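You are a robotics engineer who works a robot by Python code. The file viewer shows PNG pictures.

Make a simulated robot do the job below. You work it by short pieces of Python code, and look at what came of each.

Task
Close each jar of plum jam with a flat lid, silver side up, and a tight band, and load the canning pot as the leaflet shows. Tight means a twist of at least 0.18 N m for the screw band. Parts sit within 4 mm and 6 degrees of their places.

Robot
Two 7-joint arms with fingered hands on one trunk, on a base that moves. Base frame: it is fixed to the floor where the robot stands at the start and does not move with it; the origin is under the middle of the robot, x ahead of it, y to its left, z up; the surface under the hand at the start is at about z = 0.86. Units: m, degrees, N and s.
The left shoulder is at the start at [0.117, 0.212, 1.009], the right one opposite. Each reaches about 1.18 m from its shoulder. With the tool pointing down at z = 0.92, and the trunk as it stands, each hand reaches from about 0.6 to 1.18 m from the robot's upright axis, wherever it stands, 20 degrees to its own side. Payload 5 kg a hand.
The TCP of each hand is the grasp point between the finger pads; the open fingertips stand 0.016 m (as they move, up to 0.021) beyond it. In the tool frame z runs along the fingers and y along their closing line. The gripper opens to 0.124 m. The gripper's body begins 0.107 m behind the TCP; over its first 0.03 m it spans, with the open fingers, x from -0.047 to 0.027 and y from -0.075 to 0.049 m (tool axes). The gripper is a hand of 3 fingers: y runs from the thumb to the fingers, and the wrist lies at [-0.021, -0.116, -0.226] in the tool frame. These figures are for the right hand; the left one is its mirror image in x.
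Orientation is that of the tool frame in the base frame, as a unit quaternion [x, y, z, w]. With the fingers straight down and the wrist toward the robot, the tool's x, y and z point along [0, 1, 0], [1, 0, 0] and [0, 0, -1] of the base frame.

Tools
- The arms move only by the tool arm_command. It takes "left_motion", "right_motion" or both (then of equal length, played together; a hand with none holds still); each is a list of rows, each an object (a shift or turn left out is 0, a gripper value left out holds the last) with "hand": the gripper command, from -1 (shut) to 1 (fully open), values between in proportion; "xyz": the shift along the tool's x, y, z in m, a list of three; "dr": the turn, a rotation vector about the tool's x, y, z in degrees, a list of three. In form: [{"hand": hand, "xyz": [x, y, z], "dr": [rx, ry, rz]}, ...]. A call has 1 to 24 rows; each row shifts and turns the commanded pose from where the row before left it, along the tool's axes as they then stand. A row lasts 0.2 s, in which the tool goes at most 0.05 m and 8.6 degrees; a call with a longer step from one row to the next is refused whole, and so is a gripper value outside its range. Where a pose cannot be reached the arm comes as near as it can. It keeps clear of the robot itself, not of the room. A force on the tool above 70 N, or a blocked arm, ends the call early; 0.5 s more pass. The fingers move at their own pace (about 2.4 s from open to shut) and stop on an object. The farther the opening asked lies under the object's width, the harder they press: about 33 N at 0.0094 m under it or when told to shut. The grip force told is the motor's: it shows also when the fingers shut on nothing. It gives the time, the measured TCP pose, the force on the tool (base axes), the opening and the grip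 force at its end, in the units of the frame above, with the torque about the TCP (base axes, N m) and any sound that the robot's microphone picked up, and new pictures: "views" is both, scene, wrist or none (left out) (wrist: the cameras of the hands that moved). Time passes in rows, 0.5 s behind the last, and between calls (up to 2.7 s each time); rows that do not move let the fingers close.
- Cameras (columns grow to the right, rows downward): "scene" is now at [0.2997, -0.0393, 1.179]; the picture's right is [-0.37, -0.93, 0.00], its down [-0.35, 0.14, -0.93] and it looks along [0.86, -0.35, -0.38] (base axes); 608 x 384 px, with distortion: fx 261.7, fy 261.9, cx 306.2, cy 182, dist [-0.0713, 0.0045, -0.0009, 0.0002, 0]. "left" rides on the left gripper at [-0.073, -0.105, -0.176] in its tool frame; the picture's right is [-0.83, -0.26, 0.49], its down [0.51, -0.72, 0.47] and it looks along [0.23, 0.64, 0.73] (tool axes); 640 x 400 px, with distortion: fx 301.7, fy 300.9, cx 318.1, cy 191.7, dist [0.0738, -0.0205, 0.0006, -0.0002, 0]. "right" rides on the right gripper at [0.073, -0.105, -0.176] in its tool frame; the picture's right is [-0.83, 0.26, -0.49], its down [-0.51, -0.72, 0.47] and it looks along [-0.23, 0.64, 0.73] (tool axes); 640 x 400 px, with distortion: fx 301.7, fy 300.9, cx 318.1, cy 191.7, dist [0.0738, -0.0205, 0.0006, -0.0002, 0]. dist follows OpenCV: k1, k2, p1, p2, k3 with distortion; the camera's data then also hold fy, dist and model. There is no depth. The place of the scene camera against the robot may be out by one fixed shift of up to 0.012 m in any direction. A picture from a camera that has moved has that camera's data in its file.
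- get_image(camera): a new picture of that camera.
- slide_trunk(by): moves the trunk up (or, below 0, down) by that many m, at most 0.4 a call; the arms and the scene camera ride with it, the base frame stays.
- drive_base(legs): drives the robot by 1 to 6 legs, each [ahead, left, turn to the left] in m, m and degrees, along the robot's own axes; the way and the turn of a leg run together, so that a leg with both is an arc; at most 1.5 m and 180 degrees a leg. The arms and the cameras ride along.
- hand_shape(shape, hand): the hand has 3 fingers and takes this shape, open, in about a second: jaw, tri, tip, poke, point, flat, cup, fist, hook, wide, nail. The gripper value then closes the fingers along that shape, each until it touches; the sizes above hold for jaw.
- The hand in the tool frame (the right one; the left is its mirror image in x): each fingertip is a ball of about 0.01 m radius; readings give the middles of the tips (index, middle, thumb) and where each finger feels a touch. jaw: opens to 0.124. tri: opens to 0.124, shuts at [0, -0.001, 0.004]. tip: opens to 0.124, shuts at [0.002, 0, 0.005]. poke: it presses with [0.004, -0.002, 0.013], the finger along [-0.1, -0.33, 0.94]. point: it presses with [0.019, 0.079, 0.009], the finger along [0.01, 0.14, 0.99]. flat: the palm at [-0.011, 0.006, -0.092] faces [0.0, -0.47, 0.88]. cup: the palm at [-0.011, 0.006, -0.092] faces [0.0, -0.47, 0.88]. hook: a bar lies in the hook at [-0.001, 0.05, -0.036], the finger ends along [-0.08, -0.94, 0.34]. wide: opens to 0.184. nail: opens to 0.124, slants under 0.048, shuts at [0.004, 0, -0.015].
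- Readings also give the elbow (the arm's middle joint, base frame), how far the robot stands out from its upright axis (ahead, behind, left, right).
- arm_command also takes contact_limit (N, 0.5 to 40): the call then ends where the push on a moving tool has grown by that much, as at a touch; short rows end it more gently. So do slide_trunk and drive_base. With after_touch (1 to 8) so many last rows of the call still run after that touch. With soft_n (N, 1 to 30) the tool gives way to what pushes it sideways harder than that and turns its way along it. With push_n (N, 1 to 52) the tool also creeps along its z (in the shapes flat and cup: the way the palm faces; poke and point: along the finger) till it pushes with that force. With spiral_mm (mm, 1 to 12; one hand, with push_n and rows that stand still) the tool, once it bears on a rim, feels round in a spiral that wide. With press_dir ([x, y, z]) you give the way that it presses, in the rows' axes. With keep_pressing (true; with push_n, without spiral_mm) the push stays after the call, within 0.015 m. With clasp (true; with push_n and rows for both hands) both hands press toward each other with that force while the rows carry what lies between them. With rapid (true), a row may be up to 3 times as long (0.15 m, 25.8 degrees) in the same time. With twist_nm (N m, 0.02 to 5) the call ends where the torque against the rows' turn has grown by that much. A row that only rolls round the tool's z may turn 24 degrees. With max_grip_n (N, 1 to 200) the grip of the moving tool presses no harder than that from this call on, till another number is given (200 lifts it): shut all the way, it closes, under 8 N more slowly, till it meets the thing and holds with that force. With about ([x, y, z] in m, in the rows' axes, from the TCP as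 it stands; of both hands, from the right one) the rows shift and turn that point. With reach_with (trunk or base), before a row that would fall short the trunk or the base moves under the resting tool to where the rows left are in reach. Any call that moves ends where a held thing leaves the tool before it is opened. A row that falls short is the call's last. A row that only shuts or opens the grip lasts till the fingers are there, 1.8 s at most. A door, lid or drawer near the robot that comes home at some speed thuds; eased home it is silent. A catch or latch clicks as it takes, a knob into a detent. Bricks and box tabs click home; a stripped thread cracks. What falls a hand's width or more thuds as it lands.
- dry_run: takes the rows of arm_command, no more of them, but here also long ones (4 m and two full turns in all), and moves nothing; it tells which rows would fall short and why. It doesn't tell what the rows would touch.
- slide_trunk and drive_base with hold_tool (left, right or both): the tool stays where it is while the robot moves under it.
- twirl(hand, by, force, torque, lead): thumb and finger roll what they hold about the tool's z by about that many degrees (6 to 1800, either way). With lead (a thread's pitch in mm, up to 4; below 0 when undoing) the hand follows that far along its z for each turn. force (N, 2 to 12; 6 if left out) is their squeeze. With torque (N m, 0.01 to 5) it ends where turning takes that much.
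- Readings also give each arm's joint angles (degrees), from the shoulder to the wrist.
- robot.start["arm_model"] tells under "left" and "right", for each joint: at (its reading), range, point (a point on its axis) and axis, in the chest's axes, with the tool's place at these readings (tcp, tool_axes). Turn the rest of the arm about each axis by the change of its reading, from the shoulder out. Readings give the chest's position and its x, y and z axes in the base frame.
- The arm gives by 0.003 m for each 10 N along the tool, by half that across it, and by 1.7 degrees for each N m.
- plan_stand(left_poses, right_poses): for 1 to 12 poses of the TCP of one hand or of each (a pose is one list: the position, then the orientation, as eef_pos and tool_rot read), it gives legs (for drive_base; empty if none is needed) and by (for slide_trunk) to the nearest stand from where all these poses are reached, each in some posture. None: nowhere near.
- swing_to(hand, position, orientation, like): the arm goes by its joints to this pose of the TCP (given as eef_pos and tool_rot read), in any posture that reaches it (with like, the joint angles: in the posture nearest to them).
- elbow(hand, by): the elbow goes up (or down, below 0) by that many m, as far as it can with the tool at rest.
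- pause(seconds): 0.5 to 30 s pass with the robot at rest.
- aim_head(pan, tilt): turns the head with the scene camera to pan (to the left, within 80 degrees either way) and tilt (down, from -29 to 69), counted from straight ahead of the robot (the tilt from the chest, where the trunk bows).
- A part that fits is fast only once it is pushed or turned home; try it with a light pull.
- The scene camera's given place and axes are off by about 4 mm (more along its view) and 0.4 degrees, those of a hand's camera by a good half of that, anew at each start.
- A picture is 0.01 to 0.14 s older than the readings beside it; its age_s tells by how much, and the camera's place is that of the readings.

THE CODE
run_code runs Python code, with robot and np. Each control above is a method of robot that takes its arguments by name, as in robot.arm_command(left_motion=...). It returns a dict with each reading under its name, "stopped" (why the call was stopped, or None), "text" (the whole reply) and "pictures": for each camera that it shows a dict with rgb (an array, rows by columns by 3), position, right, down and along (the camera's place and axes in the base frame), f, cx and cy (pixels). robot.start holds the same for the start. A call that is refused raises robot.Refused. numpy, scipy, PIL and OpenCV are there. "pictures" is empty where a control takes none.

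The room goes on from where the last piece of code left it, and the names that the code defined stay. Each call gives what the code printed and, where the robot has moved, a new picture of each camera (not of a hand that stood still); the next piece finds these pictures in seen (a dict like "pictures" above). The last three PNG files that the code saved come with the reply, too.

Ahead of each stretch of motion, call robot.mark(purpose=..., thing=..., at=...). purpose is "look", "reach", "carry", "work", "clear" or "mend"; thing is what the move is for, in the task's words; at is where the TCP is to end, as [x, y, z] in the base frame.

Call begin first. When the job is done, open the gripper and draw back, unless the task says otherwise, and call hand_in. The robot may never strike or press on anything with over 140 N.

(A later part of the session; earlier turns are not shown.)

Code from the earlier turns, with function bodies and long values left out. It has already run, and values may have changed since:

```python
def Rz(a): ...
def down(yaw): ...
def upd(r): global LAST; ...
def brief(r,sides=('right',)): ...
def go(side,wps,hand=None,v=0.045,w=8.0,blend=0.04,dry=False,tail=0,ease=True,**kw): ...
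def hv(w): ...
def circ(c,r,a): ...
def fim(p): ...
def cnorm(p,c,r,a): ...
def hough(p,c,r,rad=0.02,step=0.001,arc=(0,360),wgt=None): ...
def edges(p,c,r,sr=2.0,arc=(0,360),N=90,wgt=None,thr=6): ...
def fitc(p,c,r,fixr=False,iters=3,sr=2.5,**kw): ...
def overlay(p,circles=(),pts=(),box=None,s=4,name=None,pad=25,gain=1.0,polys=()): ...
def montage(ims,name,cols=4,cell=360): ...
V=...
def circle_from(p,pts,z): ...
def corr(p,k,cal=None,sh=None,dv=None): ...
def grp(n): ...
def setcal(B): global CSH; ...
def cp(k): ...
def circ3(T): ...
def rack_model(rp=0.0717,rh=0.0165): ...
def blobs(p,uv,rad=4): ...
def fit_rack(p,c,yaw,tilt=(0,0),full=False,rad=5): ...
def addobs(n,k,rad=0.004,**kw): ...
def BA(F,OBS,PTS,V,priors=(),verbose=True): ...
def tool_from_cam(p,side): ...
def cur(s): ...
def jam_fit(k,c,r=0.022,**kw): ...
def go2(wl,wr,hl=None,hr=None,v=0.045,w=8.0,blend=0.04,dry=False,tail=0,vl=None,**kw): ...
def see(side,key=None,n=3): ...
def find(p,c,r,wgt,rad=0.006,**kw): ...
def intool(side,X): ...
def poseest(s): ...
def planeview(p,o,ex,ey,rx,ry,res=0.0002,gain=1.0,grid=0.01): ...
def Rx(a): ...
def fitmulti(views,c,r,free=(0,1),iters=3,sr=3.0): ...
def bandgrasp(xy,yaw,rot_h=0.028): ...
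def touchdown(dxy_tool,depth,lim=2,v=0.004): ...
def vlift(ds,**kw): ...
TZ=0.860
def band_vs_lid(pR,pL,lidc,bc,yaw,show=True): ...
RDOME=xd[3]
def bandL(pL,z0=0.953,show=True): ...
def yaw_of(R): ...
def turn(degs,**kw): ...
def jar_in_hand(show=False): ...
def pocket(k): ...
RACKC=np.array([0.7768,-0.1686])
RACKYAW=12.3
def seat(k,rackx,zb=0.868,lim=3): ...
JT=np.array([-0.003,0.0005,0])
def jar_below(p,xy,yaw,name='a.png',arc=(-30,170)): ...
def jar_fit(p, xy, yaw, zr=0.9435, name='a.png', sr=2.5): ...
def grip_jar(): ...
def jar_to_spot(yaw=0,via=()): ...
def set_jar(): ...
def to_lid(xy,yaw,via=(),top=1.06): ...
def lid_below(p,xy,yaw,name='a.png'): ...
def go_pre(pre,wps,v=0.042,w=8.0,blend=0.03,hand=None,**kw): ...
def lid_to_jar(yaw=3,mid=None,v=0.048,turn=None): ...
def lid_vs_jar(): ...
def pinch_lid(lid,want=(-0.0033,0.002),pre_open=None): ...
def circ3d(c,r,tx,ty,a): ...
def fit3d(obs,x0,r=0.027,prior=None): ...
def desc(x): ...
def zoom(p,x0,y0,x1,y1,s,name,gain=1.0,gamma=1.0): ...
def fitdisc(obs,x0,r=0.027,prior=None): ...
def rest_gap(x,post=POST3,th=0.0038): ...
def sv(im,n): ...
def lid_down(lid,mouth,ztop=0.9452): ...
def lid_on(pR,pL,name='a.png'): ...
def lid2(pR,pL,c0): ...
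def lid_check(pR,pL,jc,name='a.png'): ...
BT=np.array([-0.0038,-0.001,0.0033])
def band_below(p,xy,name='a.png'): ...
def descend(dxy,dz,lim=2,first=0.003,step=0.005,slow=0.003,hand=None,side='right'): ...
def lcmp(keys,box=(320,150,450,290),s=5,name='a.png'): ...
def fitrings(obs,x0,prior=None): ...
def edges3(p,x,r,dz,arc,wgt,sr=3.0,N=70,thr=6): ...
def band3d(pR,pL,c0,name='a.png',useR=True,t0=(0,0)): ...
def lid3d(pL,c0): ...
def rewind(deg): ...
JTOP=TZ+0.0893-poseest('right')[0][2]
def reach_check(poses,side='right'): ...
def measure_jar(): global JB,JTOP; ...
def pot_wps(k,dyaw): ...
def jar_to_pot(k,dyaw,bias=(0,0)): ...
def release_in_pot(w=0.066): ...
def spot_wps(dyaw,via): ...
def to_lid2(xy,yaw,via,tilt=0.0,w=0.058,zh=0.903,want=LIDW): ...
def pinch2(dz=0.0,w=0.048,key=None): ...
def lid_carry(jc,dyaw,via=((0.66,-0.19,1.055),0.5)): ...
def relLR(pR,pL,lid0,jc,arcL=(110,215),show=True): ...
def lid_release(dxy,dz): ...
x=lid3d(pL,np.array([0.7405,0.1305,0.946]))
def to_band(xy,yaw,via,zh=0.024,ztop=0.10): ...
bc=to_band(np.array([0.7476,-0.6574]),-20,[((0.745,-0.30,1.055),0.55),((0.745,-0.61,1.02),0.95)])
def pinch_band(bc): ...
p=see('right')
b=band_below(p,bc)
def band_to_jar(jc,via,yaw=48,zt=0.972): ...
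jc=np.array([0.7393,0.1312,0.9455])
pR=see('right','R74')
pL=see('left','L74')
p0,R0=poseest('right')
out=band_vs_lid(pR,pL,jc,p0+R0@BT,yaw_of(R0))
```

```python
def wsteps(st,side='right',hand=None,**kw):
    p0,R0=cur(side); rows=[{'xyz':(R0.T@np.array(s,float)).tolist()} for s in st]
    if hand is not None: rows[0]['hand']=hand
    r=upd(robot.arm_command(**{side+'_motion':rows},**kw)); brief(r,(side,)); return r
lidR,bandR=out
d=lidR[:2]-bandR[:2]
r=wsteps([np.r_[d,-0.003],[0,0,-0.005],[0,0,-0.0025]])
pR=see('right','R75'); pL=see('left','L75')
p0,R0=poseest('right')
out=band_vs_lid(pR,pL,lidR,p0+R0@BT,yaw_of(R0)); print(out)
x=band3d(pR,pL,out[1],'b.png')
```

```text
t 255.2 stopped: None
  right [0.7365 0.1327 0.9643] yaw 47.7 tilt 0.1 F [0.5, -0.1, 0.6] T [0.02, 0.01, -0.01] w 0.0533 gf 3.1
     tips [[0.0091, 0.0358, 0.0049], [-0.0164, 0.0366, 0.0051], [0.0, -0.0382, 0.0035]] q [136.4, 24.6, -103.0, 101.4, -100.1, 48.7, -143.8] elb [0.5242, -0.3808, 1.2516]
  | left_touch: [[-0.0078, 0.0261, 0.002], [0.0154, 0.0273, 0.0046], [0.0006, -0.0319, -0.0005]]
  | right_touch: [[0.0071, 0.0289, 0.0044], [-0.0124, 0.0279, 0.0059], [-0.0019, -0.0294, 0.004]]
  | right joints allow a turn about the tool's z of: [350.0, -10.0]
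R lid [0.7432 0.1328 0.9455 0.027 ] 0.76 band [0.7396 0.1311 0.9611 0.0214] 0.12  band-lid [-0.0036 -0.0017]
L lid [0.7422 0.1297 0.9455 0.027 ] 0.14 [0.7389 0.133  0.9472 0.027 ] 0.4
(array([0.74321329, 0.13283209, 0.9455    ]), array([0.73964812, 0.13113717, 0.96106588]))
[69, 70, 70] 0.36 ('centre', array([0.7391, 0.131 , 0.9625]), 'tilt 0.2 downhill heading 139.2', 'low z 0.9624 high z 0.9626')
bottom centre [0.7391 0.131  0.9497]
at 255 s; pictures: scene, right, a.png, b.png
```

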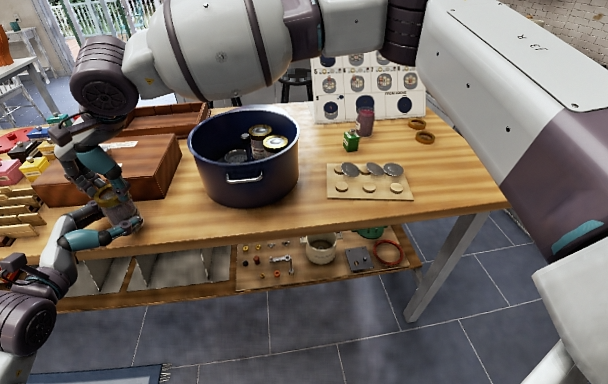

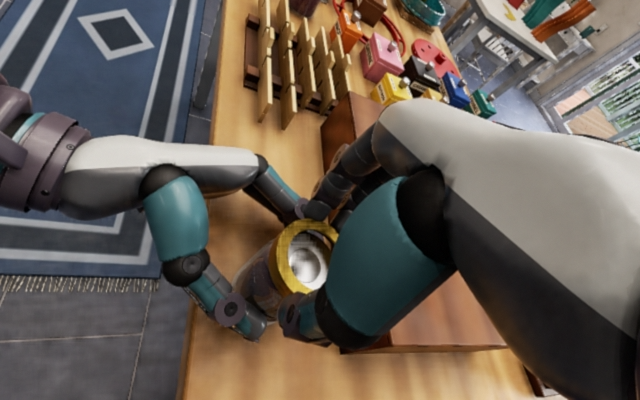

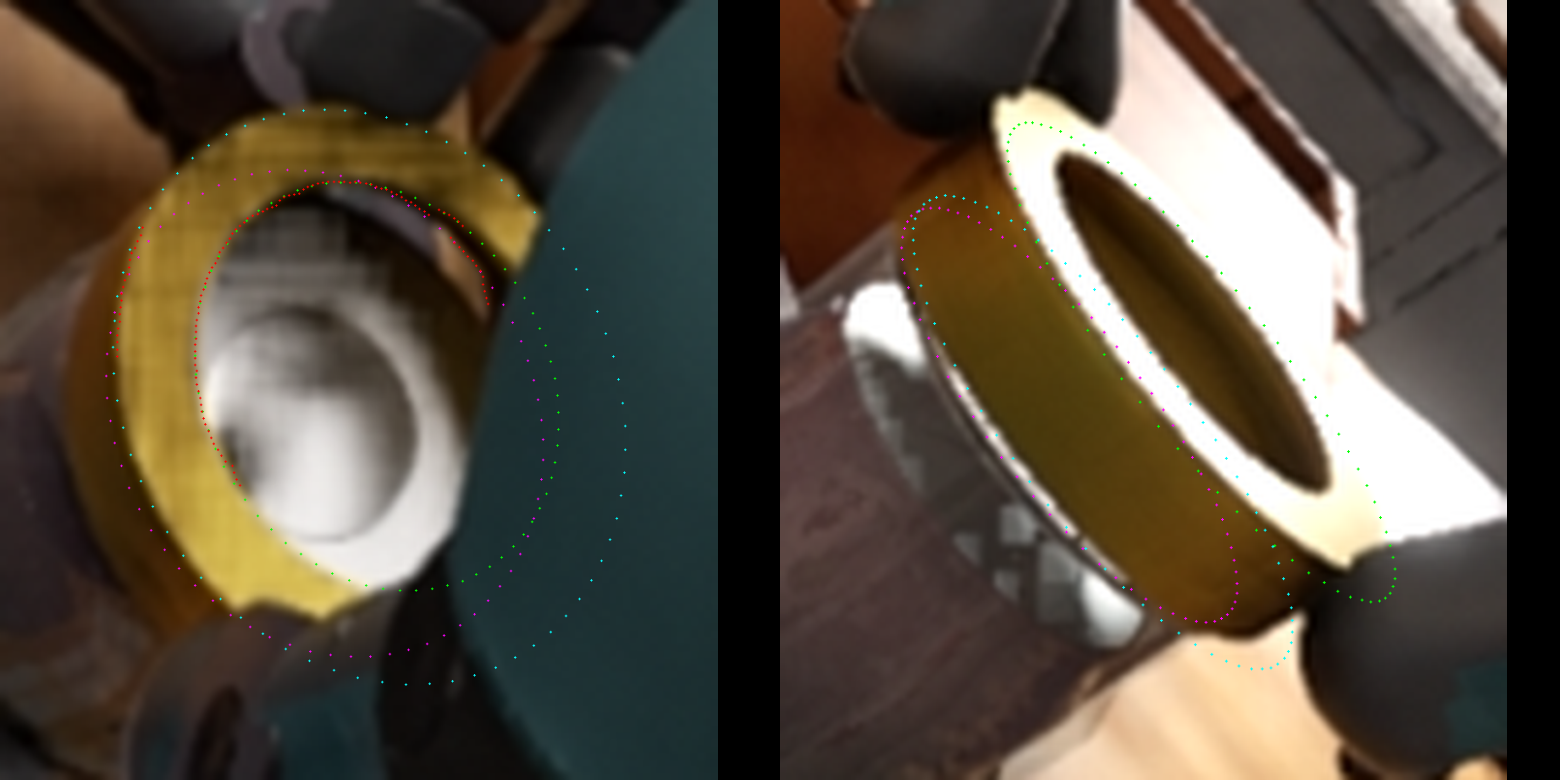

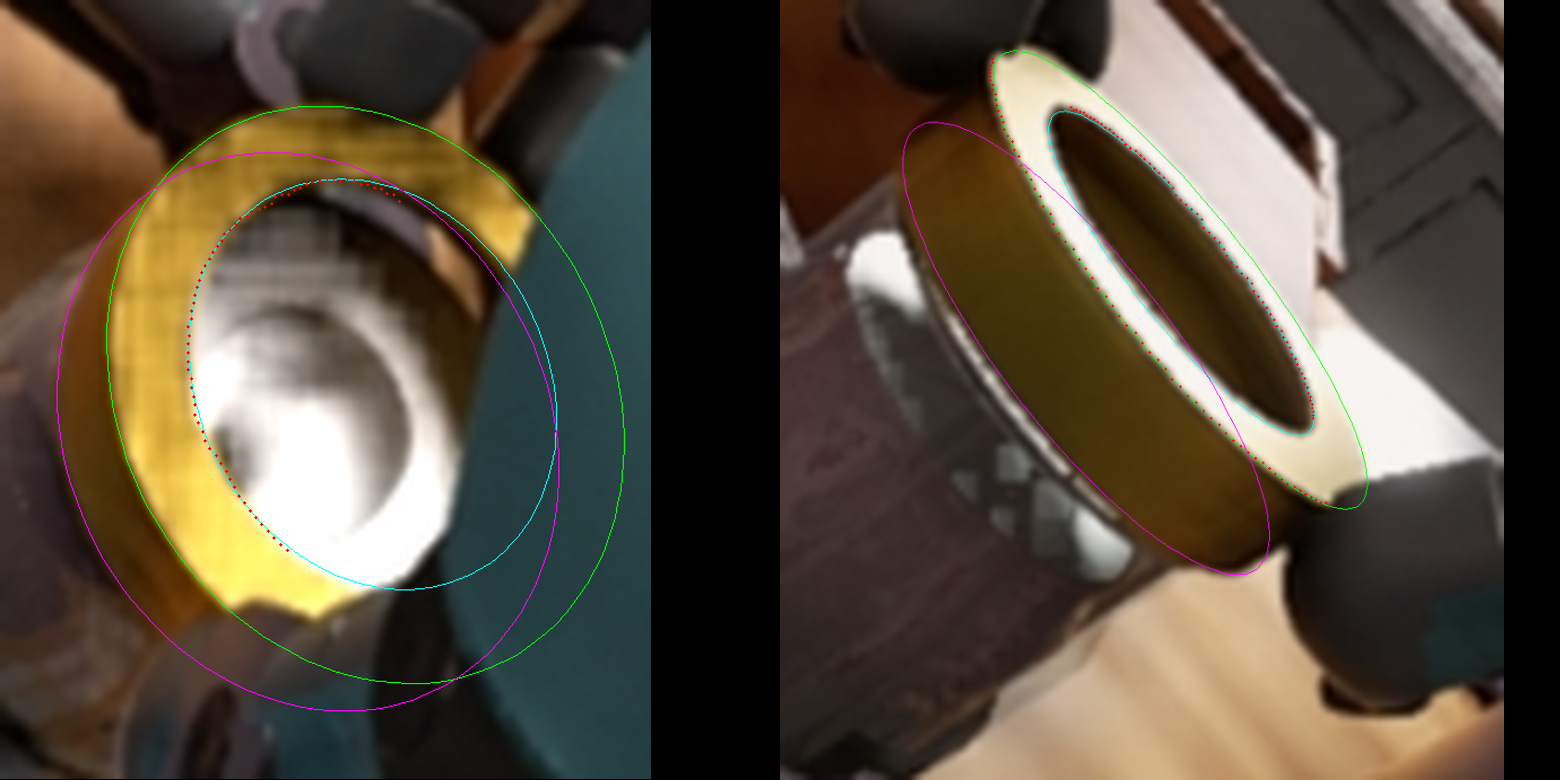

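```python
def dome_vs_band(k,zb,c0,show=None):
    p=cp(k); yaw=yaw_of(tool_from_cam(V[k],'right')[1])
    b=fitmulti([(p,dict(arc=(yaw+10,yaw+150),wgt=(0.5,0.5,-1.2)))],np.r_[c0[:2],zb],0.0214)
    h=hough(p,np.r_[c0[:2],0.9465],RDOME,rad=0.003,step=0.0003)
    h=np.array(h[0] if isinstance(h,tuple) else h)[:3]
    f=fitmulti([(p,dict())],h,RDOME,sr=1.5)
    print(k,'band',np.round(b[0][:3],4),'dome',np.round(f[0][:3],4),round(f[2],2),'band-dome',np.round(b[0][:2]-f[0][:2],4))
    return overlay(p,circles=[(b[0][:3],0.0214),(f[0][:3],RDOME)],s=7,pad=12,gain=1.1)
ims=[dome_vs_band('R33',0.9535,(0.7407,0.1305)),dome_vs_band('R59',0.9535,(0.7397,0.1285)),dome_vs_band('R75',0.9625,(0.7391,0.131))]
montage(ims,'a.png',3,560)
```

```text
R33 band [0.7405 0.1302 0.9535] dome [0.7409 0.1299 0.9465] 0.28 band-dome [-0.0004  0.0003]
R59 band [0.7393 0.1279 0.9535] dome [0.7398 0.13   0.9465] 0.39 band-dome [-0.0005 -0.0021]
R75 band [0.7388 0.1307 0.9625] dome [0.7389 0.1312 0.9465] 0.29 band-dome [-0.0001 -0.0004]
at 255 s; pictures: a.png
```

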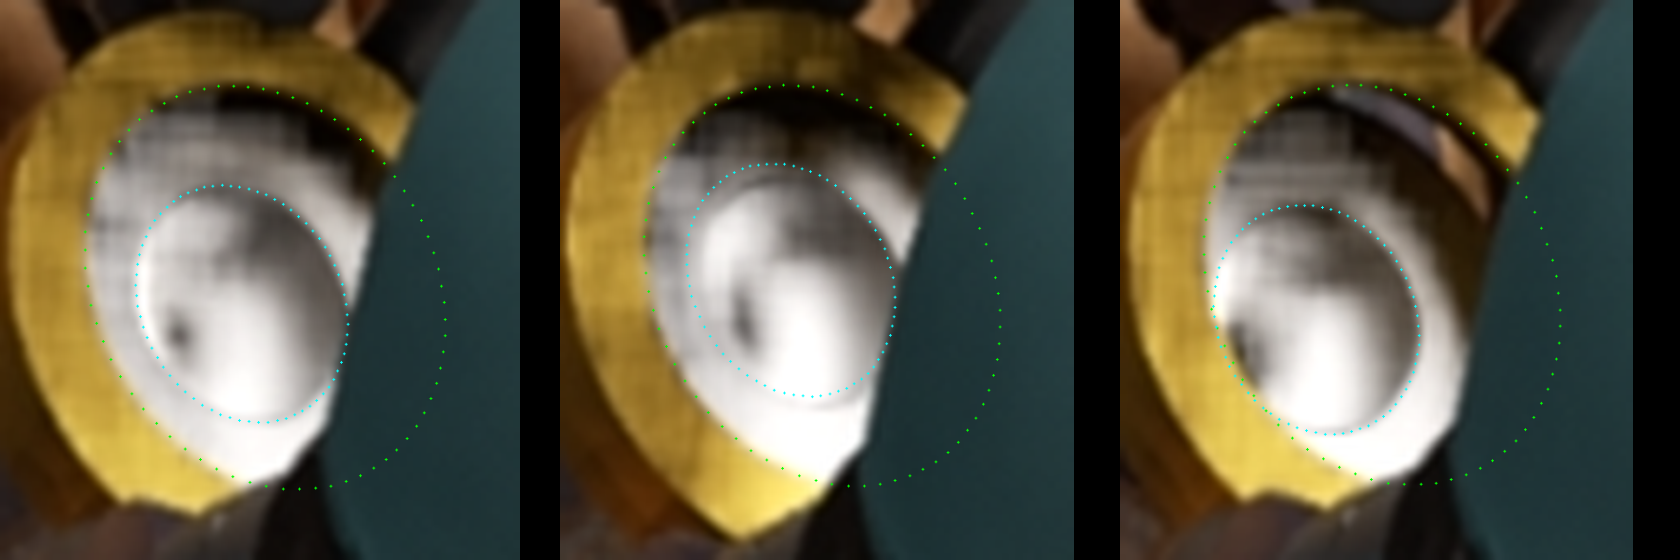

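```python
r=wsteps([[0,0.0001,-0.0025],[0,0.0001,-0.0025],[0,0,-0.0025],[0,0,-0.002],[0,0,-0.0015]],contact_limit=2)
pR=see('right','R76'); pL=see('left','L76')
x=band3d(pR,pL,np.array([0.7391,0.131,0.9545]))
```

```text
t 256.7 stopped: stopped in row 5 (right hand): the force on the tool changed by as much as was asked; the commanded pose now lies on the row's line, as far along as the tool got
  right [0.7361 0.1314 0.9571] yaw 47.7 tilt 0.1 F [0.6, 2.1, -1.0] T [0.02, 0.02, -0.01] w 0.0532 gf 3.1
     tips [[0.0089, 0.0376, 0.0056], [-0.0158, 0.0367, 0.0053], [0.0, -0.0382, 0.0035]] q [135.8, 24.7, -103.2, 101.8, -101.1, 48.4, -143.3] elb [0.5259, -0.381, 1.25]
  | left_touch: [[-0.008, 0.0262, 0.0021], [0.0158, 0.0273, 0.0058], [0.0001, -0.0314, 0.0004]]
  | right_touch: [[0.0064, 0.0302, 0.005], [-0.0121, 0.029, 0.0058], [-0.0009, -0.0292, 0.0038]]
  | right joints allow a turn about the tool's z of: [350.0, -10.0]
  | stopped in row 5 (right hand): the force on the tool changed by as much as was asked; the commanded pose now lies on the row's line, as far along as the tool got
[70, 70, 70] 0.58 ('centre', array([0.7371, 0.1313, 0.9547]), 'tilt 0.4 downhill heading -39.9', 'low z 0.9545 high z 0.9549')
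bottom centre [0.7371 0.1314 0.9419]
at 257 s; pictures: scene, right, a.png
```

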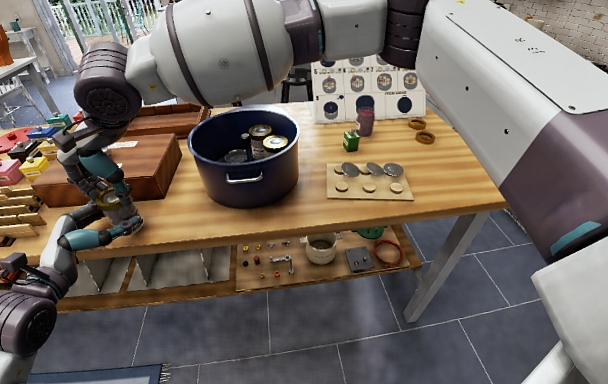

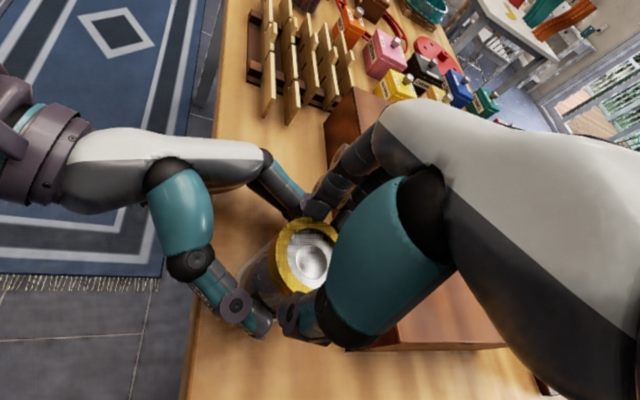

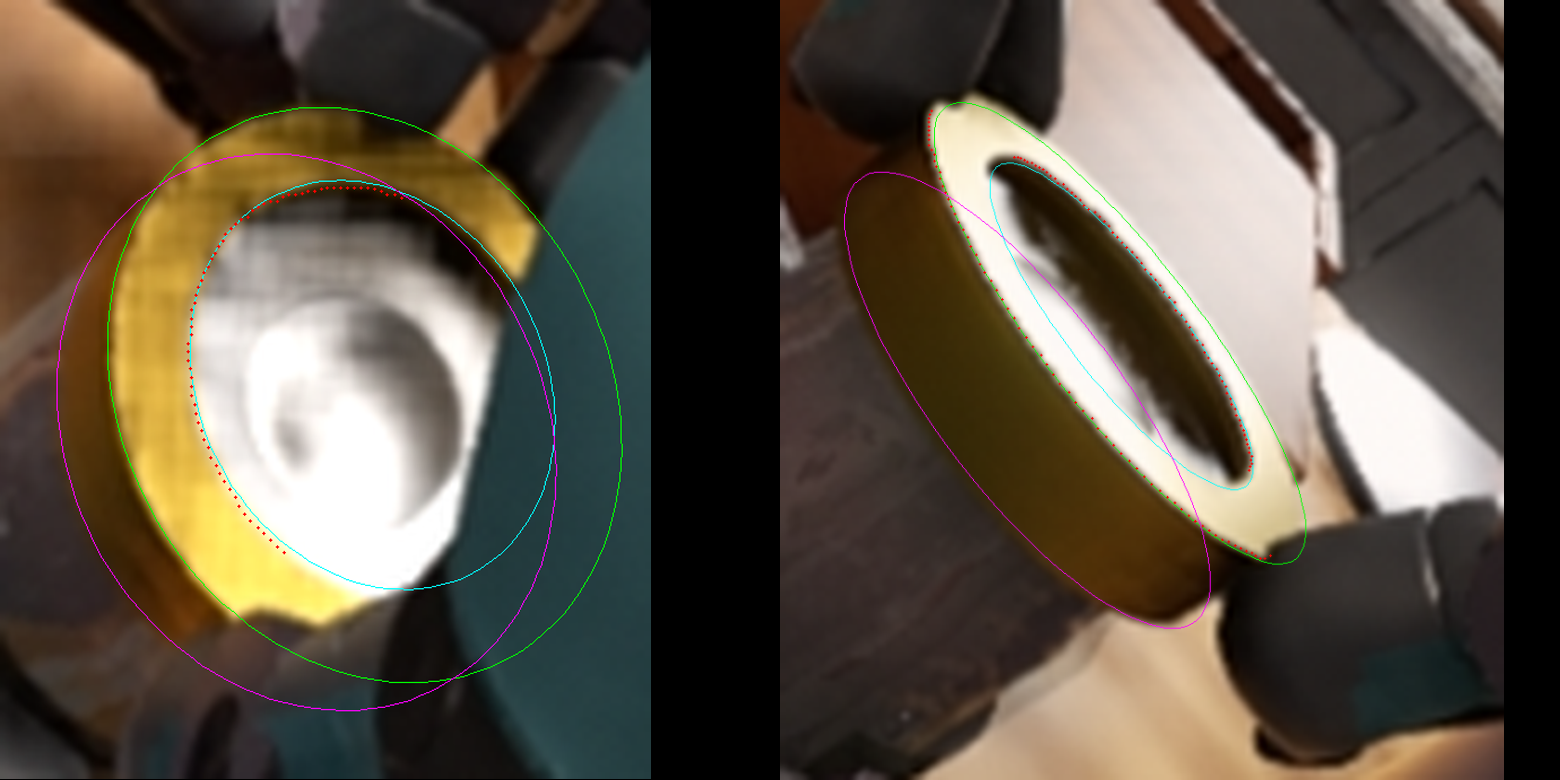

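```python
def screw1():
    p0,R0=poseest('right')
    robot.mark(purpose='work',thing='screw band',at=[float(p0[0]),float(p0[1]),0.947])
    dz=p0[2]-0.9500; n=int(np.ceil(dz/0.0018))
    r=upd(robot.arm_command(right_motion=[{'hand':hv(0.048),'xyz':[0,0,dz/n]}]+[{'xyz':[0,0,dz/n]}]*(n-1)+[{'xyz':[0,0,0]}],max_grip_n=2,contact_limit=8)); brief(r)
    if r['stopped'] or r['right_eef_pos'][2]>0.9535: return r
    r=upd(robot.arm_command(right_motion=[{'hand':-1}],left_motion=[{'hand':-1}],max_grip_n=14)); brief(r,('right','left'))
    r=turn([6,14]+[20]*12+[16,16,14,14,12,6],push_n=3,twist_nm=0.2)
    return r
r=screw1()
pR=see('right','R77'); pL=see('left','L77')
x=band3d(pR,pL,np.array([0.739,0.131,0.9500]),useR=False)
```

```text
t 257.9 stopped: None
  right [0.7367 0.132  0.9517] yaw 47.7 tilt 0.1 F [0.4, 1.9, 4.0] T [0.01, 0.04, -0.01] w 0.0539 gf 2.3
     tips [[0.0089, 0.0376, 0.0056], [-0.0155, 0.0361, 0.005], [0.0007, -0.0397, 0.0035]] q [135.3, 24.7, -103.4, 101.6, -101.6, 48.1, -143.2] elb [0.5298, -0.3792, 1.2458]
  | left_touch: [[-0.0074, 0.0261, 0.0021], [0.0153, 0.0274, 0.0056], [0.0001, -0.0311, 0.0005]]
  | right_touch: [[0.0065, 0.029, 0.0055], [-0.0118, 0.0279, 0.0053], [-0.0012, -0.0297, 0.0035]]
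  | right joints allow a turn about the tool's z of: [350.0, -10.0]
t 258.6 stopped: None
  right [0.7368 0.132  0.951 ] yaw 47.7 tilt 0.1 F [-1.8, 1.8, 2.2] T [0.01, -0.03, -0.05] w 0.0526 gf 14.3
     tips [[0.0092, 0.0356, 0.0058], [-0.0148, 0.0345, 0.0053], [-0.0006, -0.0376, 0.0031]] q [135.3, 24.7, -103.4, 101.6, -101.7, 48.1, -143.2] elb [0.5298, -0.3792, 1.2458]
  left [0.7411 0.1279 0.8953] yaw 25.6 tilt 76.8 F [0.5, -1.0, 0.0] T [0.0, -0.03, -0.02] w 0.0486 gf 14.6
     tips [[-0.0077, 0.0323, 0.0051], [0.0161, 0.034, 0.0053], [0.0, -0.0378, 0.0047]] q [41.7, 37.4, -17.1, 121.3, -150.5, 33.9, -86.0] elb [0.1814, 0.4921, 0.7792]
  | left_mean force: [0.55, -1.22, 0.25]
  | left_touch: [[-0.0074, 0.026, 0.0015], [0.0162, 0.0274, 0.0053], [0.0001, -0.0312, -0.0002]]
  | right_mean force: [-0.83, 1.34, 2.73]
  | right_touch: [[0.0072, 0.0289, 0.0051], [-0.0119, 0.0276, 0.0049], [-0.0011, -0.0293, 0.0029]]
  | left joints allow a turn about the tool's z of: [140.0, -330.0]
  | right joints allow a turn about the tool's z of: [350.0, -10.0]
t 263.7 stopped: None
  right [0.737  0.1315 0.9479] yaw 69.9 tilt 0.2 F [0.2, 1.1, 0.7] T [0.03, -0.04, 0.01] w 0.0518 gf 13.8
     tips [[0.0079, 0.0371, 0.0049], [-0.0155, 0.0353, 0.0056], [0.0021, -0.0363, 0.0029]] q [151.9, 16.7, -128.0, 95.8, -50.2, 25.6, 163.9] elb [0.5032, -0.3215, 1.3633]
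  left [0.7409 0.1278 0.8953] yaw 25.4 tilt 77.1 F [-1.4, -2.1, -0.3] T [-0.01, 0.05, 0.01] w 0.0491 gf 14.1
     tips [[-0.0077, 0.0323, 0.0051], [0.0161, 0.034, 0.0053], [0.0007, -0.038, 0.0046]] q [41.7, 37.4, -17.1, 121.3, -150.4, 34.0, -86.0] elb [0.1814, 0.4921, 0.7792]
  | left_touch: [[-0.0086, 0.024, 0.0025], [0.0164, 0.0268, 0.0038], [0.0012, -0.0312, 0.0003]]
  | right_touch: [[0.006, 0.03, 0.0053], [-0.0121, 0.0296, 0.005], [0.0013, -0.0292, 0.0036]]
  | right joints allow a turn about the tool's z of: [10.0, -350.0]
axis [0.7405 0.1308 0.943 ]
[70, 70] 0.23 ('centre', array([0.7365, 0.1328, 0.9501]), 'tilt 0.0 downhill heading 124.1', 'low z 0.9501 high z 0.9501')
bottom centre [0.7365 0.1328 0.9373]
at 264 s; pictures: scene, right, a.png
```

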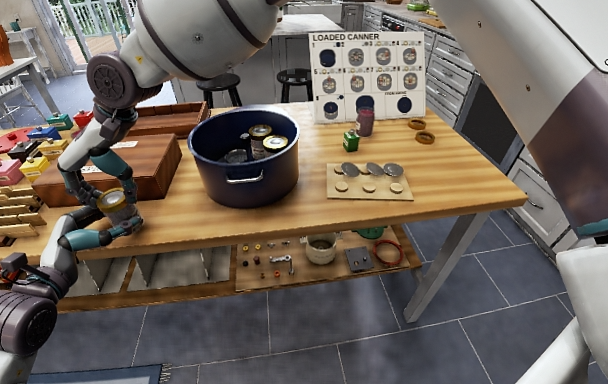

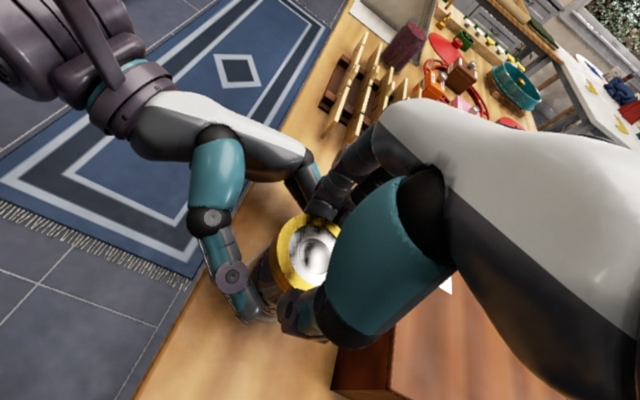

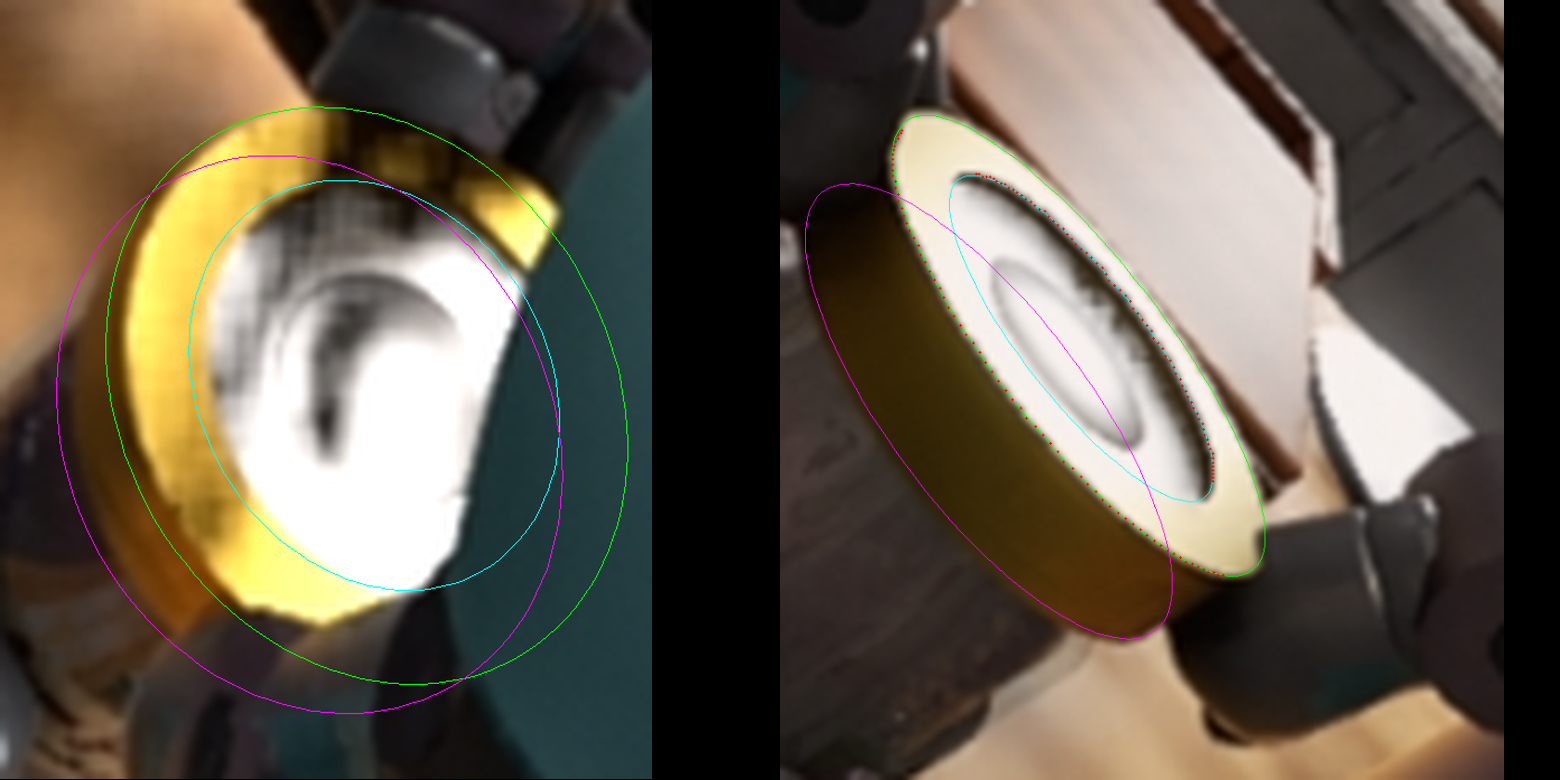

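```python
def screw2(back=152):
    global JTOP
    r=rewind(back)
    JTOP=TZ+0.0893-poseest('right')[0][2]
    top,m=jar_in_hand(True); tt=intool('right',top); print('in tool',np.round(tt,4),round(m,2))
    sh=np.clip((tt[:2]-np.array([-0.0042,-0.0008]))*0.7,-0.002,0.002) if m<0.4 else np.zeros(2)
    dz=float(np.clip(poseest('right')[0][2]-0.9455,-0.002,0.002))
    r=upd(robot.arm_command(right_motion=[{'hand':-1,'xyz':[float(sh[0]),float(sh[1]),dz]},{'xyz':[0,0,0]},{'xyz':[0,0,0]},{'xyz':[0,0,0]}],max_grip_n=14)); brief(r)
    r=turn([6,12,16,16,16,14,12,10,8,7,6,5,4,4,4,4,4,4,3,3],push_n=3,twist_nm=0.3)
    return r
r=screw2()
```

```text
t 267.5 stopped: None
  right [0.7408 0.1274 0.9462] yaw -138.2 tilt 0.4 F [0.6, -0.1, 0.2] T [0.0, -0.04, -0.01] w 0.0736 gf 0.1
     tips [[0.0081, 0.0463, 0.0055], [-0.0152, 0.0466, 0.0052], [0.0001, -0.0474, 0.0031]] q [134.2, -5.8, -110.1, 55.8, -57.7, 115.4, 17.1] elb [0.5514, -0.1308, 1.2382]
  | left_touch: [[-0.0076, 0.0261, 0.0019], [0.0161, 0.0271, 0.0041], [0.0009, -0.0302, -0.0014]]
  | right joints allow a turn about the tool's z of: [170.0, -200.0]
axis [0.7387 0.13   0.9419]
in tool [-0.0078 -0.0024 -0.0024] 0.12
t 268.8 stopped: None
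  right [0.7415 0.1279 0.9452] yaw -138.2 tilt 0.3 F [-1.7, -1.2, 0.2] T [0.02, 0.01, 0.03] w 0.0551 gf 5.6
     tips [[0.0083, 0.0332, 0.0051], [-0.0161, 0.0374, 0.0049], [0.0001, -0.0429, 0.0042]] q [134.1, -5.9, -110.1, 55.8, -57.7, 115.3, 17.2] elb [0.5536, -0.1298, 1.236]
  | left_mean force: [0.1, 0.57, -0.18]
  | left_touch: [[-0.0079, 0.0261, 0.002], [0.0158, 0.027, 0.0039], [0.0007, -0.03, -0.0013]]
  | right_mean force: [-0.21, -0.19, 0.09]
  | right_touch: [[0.0052, 0.025, 0.0053], -, -]
  | right joints allow a turn about the tool's z of: [170.0, -200.0]
t 272.3 stopped: stopped in row 14 (right hand): the torque grew by the amount asked; the commanded pose is now the measured one
  right [0.7331 0.1346 0.9435] yaw 89.3 tilt 0.7 F [-1.7, 2.6, 1.4] T [0.03, 0.02, 0.23] w 0.0488 gf 14.1
     tips [[0.0094, 0.0318, 0.0055], [-0.0159, 0.035, 0.0051], [-0.0007, -0.0389, 0.004]] q [143.4, 18.9, -118.0, 89.1, -42.2, 40.0, 136.6] elb [0.5265, -0.3366, 1.3018]
  left [0.7412 0.1254 0.8957] yaw 24.7 tilt 76.9 F [1.2, -1.6, -0.6] T [-0.01, 0.05, -0.22] w 0.0504 gf 14.0
     tips [[-0.0079, 0.0316, 0.0044], [0.0147, 0.0345, 0.004], [-0.0004, -0.0363, 0.0031]] q [42.3, 38.3, -17.7, 121.0, -149.2, 33.3, -86.3] elb [0.1836, 0.4985, 0.7822]
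  | left_touch: [[-0.0069, 0.0267, -0.0002], [0.0148, 0.0269, 0.0029], [0.0012, -0.0275, 0.0004]]
  | right_touch: [[0.0065, 0.0254, 0.0057], [-0.0134, 0.0283, 0.0052], [-0.0008, -0.0311, 0.0035]]
  | right joints allow a turn about the tool's z of: [30.0, -330.0]
  | stopped in row 14 (right hand): the torque grew by the amount asked; the commanded pose is now the measured one
axis [0.7359 0.1346 0.939 ]
at 272 s; pictures: scene, right, b.png
```

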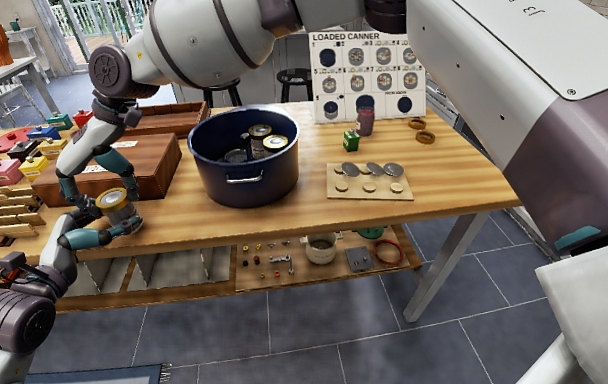

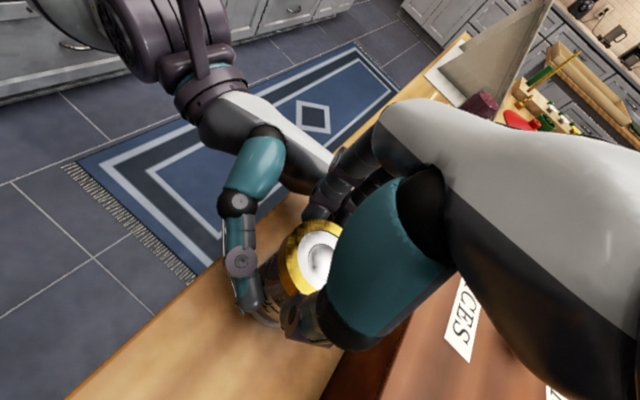

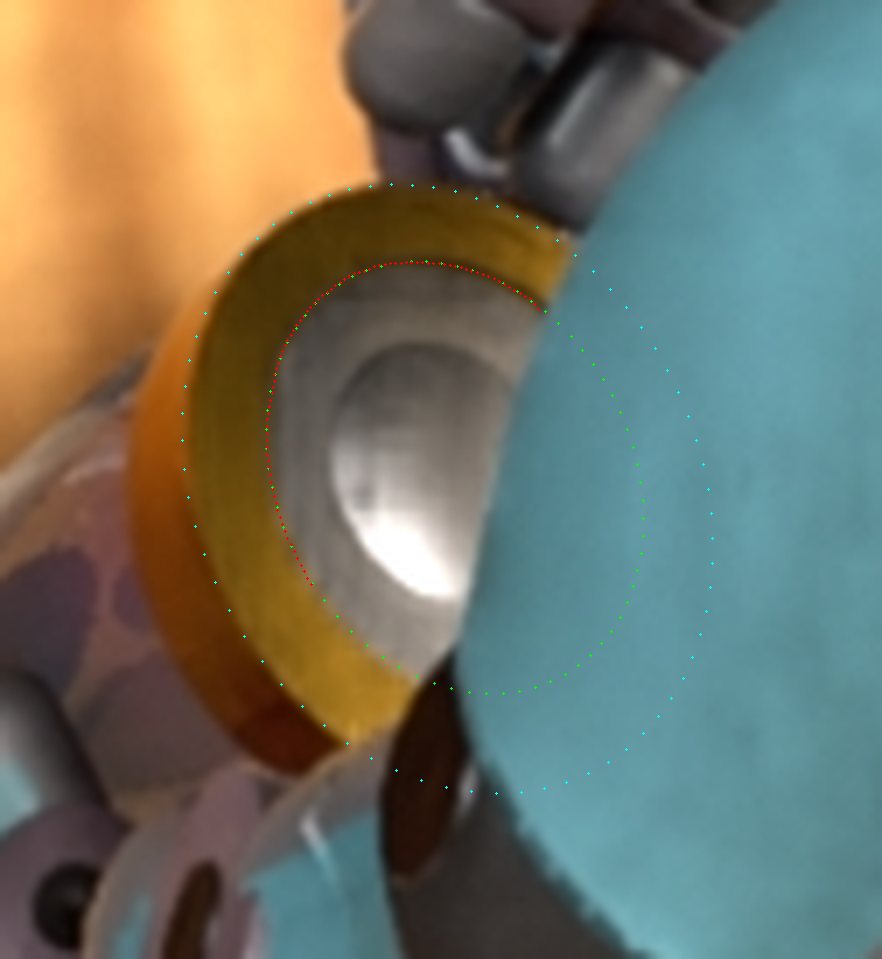

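```python
r=turn([2]*4+[0,0,0],twist_nm=0.2)
```

```text
t 274.0 stopped: stopped in row 5 (right hand): the torque grew by the amount asked; the commanded pose is now the measured one
  right [0.7335 0.1368 0.9441] yaw 82.2 tilt 0.8 F [-1.1, 1.9, 0.5] T [0.02, 0.02, 0.33] w 0.049 gf 14.4
     tips [[0.0094, 0.0318, 0.0055], [-0.0151, 0.0349, 0.0049], [0.0002, -0.039, 0.0034]] q [146.5, 18.3, -121.9, 91.6, -43.2, 34.1, 144.8] elb [0.5183, -0.3333, 1.3268]
  left [0.7429 0.1246 0.8949] yaw 23.8 tilt 77.0 F [1.1, -0.6, -0.8] T [0.02, -0.06, -0.32] w 0.0501 gf 14.0
     tips [[-0.0079, 0.0316, 0.0044], [0.015, 0.0337, 0.0042], [-0.0004, -0.0363, 0.0031]] q [42.8, 38.8, -18.4, 120.7, -148.1, 32.7, -86.8] elb [0.186, 0.5055, 0.7891]
  | left_touch: [[-0.0071, 0.027, -0.0004], [0.015, 0.0276, 0.0032], [0.0006, -0.0279, 0.0019]]
  | right_touch: [[0.006, 0.0257, 0.005], [-0.0124, 0.0271, 0.005], [-0.0004, -0.0307, 0.0041]]
  | right joints allow a turn about the tool's z of: [30.0, -340.0]
  | stopped in row 5 (right hand): the torque grew by the amount asked; the commanded pose is now the measured one
axis [0.7366 0.1357 0.9392]
at 274 s; pictures: scene, right
```

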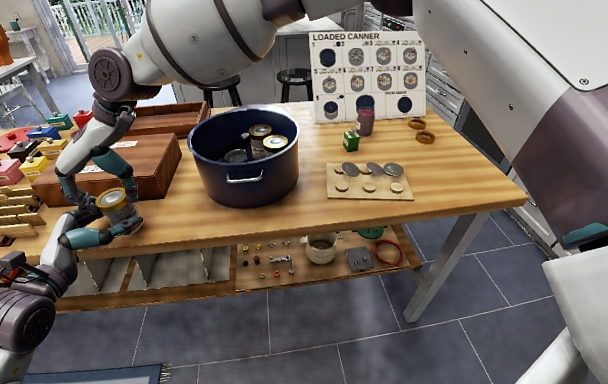

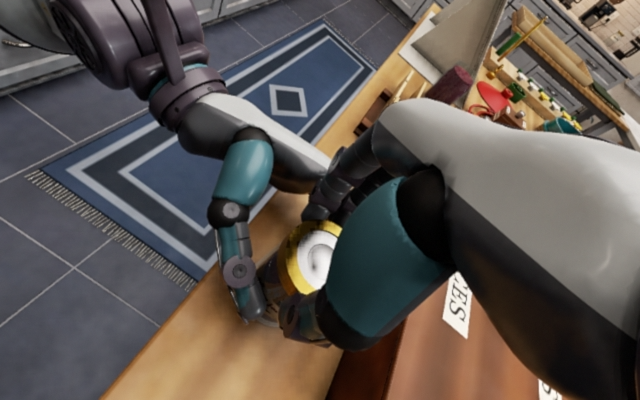

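```python
robot.mark(purpose='clear',thing='jar of plum jam',at=list(map(float,cur('left')[0])))
r=upd(robot.arm_command(left_motion=[{'hand':hv(0.085)}])); brief(r,('right','left'))
measure_jar()
wps,t=pot_wps(2,40)
d=go('right',wps,v=0.04,blend=0.03,dry=True)
if 'every row is in reach' in d['text']:
    r=jar_to_pot(2,40,bias=(0.0,0.002))
    pR=see('right','R78')
    out=fit_rack(pR,(*RACKC,0.874),RACKYAW,rad=5); print([np.round(o,4) if np.size(o)<10 else np.shape(o) for o in out])
```

```text
t 275.8 stopped: None
  right [0.7335 0.1366 0.944 ] yaw 81.9 tilt 0.8 F [0.7, 0.3, -0.5] T [-0.04, 0.02, -0.01] w 0.0485 gf 14.2
     tips [[0.0079, 0.0319, 0.0047], [-0.0155, 0.0334, 0.0053], [0.002, -0.0388, 0.0045]] q [146.8, 18.1, -122.3, 91.7, -43.2, 33.8, 145.5] elb [0.518, -0.3304, 1.3317]
  left [0.7439 0.1255 0.8943] yaw 24.4 tilt 76.9 F [0.3, -0.2, -0.8] T [0.01, -0.01, 0.0] w 0.0824 gf 0.0
     tips [[-0.0079, 0.0516, 0.0054], [0.0146, 0.0525, 0.0041], [0.0003, -0.0544, 0.0031]] q [42.5, 38.3, -18.0, 120.9, -148.9, 33.2, -86.4] elb [0.1869, 0.4995, 0.7837]
  | left_mean force: [0.34, -0.64, 0.03]
  | right_mean force: [0.44, 0.87, -0.1]
  | right_touch: [[0.0063, 0.0251, 0.005], [-0.0128, 0.0272, 0.0045], [0.0013, -0.0323, 0.0039]]
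  | left joints allow a turn about the tool's z of: [140.0, -330.0]
top [0.7383 0.1338 0.9477] 0.12 JB [-0.0068 -0.0031  0.0839]
16 rows
every row is in reach
right fingertips at the last pose, as now bent (base frame): [[0.815, -0.133, 0.985], [0.835, -0.119, 0.985], [0.858, -0.19, 0.986]]
19 rows
t 280.3 stopped: None
  right [ 0.8408 -0.1512  0.9884] yaw 121.6 tilt 0.7 F [-0.4, -0.2, -3.6] T [0.01, 0.03, 0.0] w 0.0489 gf 13.8
     tips [[0.0081, 0.0304, 0.0045], [-0.0155, 0.0334, 0.0053], [-0.0001, -0.0404, 0.0037]] q [135.2, 28.8, -108.4, 58.7, -37.2, 89.3, 84.3] elb [0.5141, -0.4096, 1.2387]
  | right_touch: [[0.0059, 0.025, 0.0055], [-0.0141, 0.0277, 0.0047], [0.0002, -0.0319, 0.0038]]
  | right joints allow a turn about the tool's z of: [80.0, -270.0]
bottom [ 0.8476 -0.151   0.9044] pocket [ 0.8459 -0.1535]
[array([ 0.7791, -0.1687,  0.874 ,  0.    ,  0.    ,  0.2158,  0.0169]), (42, 2), np.int64(9), np.float64(0.0996)]
at 280 s; pictures: scene, right, left, b.png
```

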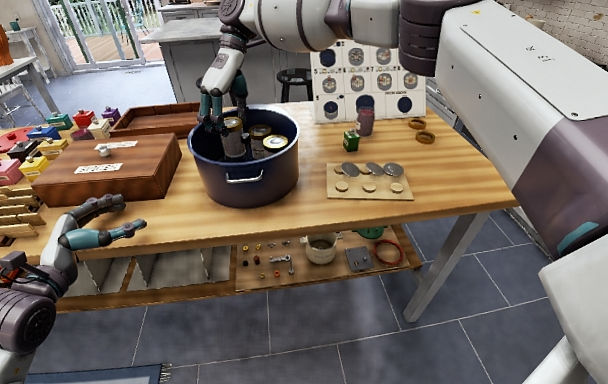

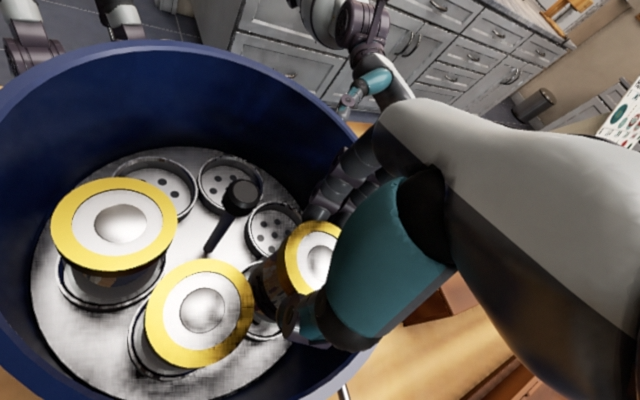

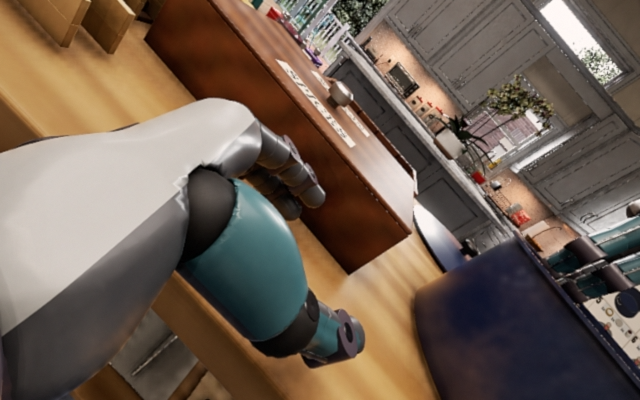

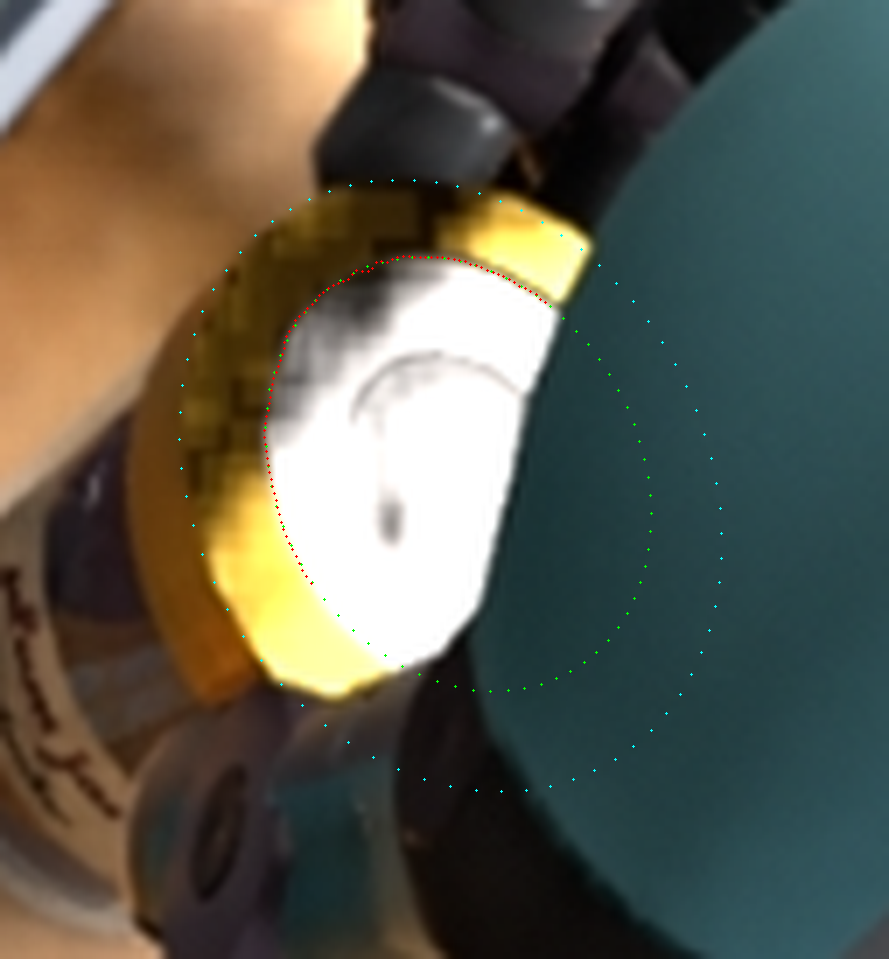

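```python
r=seat(2,out[0])
```

```text
shift [ 0.0002 -0.002   0.    ]
STOPPED stopped in row 8 (right hand): the force on the tool changed by as much as was asked; the commanded pose now lies on the row's line, as far along as the tool got
t 282.7 stopped: stopped in row 8 (right hand): the force on the tool changed by as much as was asked; the commanded pose now lies on the row's line, as far along as the tool got
  right [ 0.8393 -0.1558  0.9573] yaw 121.6 tilt 0.7 F [0.2, 0.3, -2.1] T [-0.02, 0.0, -0.04] w 0.0491 gf 13.7
     tips [[0.0081, 0.0304, 0.0045], [-0.0155, 0.0334, 0.0053], [-0.0001, -0.0404, 0.0037]] q [133.2, 29.2, -108.5, 59.3, -38.2, 87.6, 83.3] elb [0.5162, -0.4132, 1.2245]
  | right_touch: [[0.0061, 0.0247, 0.0046], [-0.0138, 0.0269, 0.0045], [-0.0006, -0.0325, 0.0031]]
  | right joints allow a turn about the tool's z of: [80.0, -270.0]
  | stopped in row 8 (right hand): the force on the tool changed by as much as was asked; the commanded pose now lies on the row's line, as far along as the tool got
bottom [ 0.8467 -0.1541  0.8735] [ 0.8463 -0.1546  0.8734] [ 0.8482 -0.1535]
at 283 s; pictures: scene, right
```

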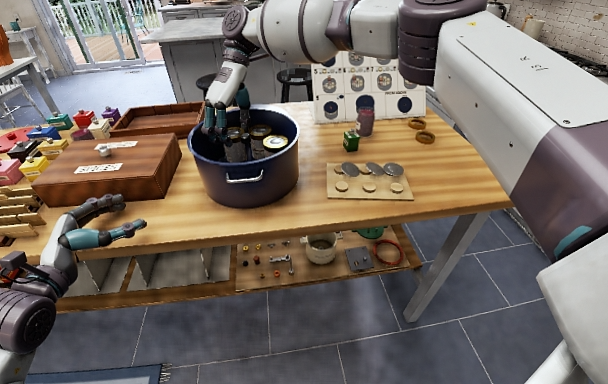

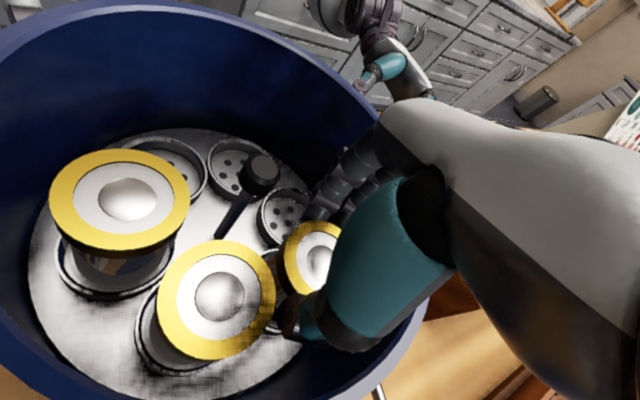

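```python
r=release_in_pot()
p0,R0=cur('right'); xy=np.array([0.8157,-0.5692]); R=down(80); t=np.r_[xy,0.9415]-R@np.array(JT)
wps=[(np.r_[p0[:2],1.075],R0),(np.r_[t[:2],1.065],R),(t+[0,0,0.04],R)]
d=go('right',wps+[(t,R)],v=0.044,blend=0.035,dry=True)
if 'every row is in reach' in d['text']:
    robot.mark(purpose='reach',thing='jar of plum jam',at=t.tolist())
    r=go_pre([0.004,0.012],wps,v=0.044,blend=0.035,hand=hv(0.068)); brief(r)
    p=see('right','R79'); jr=jar_below(p,xy,80); print(jr,intool('right',jr[0]))
```

```text
t 284.0 stopped: None
  right [ 0.8393 -0.1557  0.9573] yaw 121.6 tilt 0.7 F [-0.6, -0.4, 0.3] T [-0.02, -0.02, 0.02] w 0.0663 gf 0.0
     tips [[0.0095, 0.0432, 0.0054], [-0.016, 0.0417, 0.0053], [-0.0003, -0.0444, 0.0041]] q [133.1, 29.2, -108.5, 59.2, -38.2, 87.6, 83.2] elb [0.5162, -0.4132, 1.2245]
  | left_mean force: [-0.13, 0.2, -0.07]
  | right_mean force: [0.06, -0.13, -0.62]
  | right joints allow a turn about the tool's z of: [80.0, -270.0]
16 rows
every row is in reach
right fingertips at the last pose, as now bent (base frame): [[0.81, -0.527, 0.937], [0.834, -0.532, 0.937], [0.804, -0.615, 0.938]]
17 rows
t 287.9 stopped: None
  right [ 0.8117 -0.5722  0.9838] yaw 80.0 tilt 0.4 F [-0.2, 0.3, -0.6] T [0.01, -0.02, 0.01] w 0.0669 gf 0.0
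     tips [[0.0095, 0.0432, 0.0054], [-0.0166, 0.0433, 0.0058], [-0.0003, -0.0444, 0.0041]] q [137.9, 54.9, -113.6, 47.9, -39.4, 87.8, 89.5] elb [0.3799, -0.5825, 1.2205]
  | right joints allow a turn about the tool's z of: [60.0, -30.0]
(array([ 0.81908393, -0.56912848,  0.9355    ]), 0.13725778606299827) [-0.00784433  0.00315591  0.04844171]
at 288 s; pictures: scene, right, a.png
```

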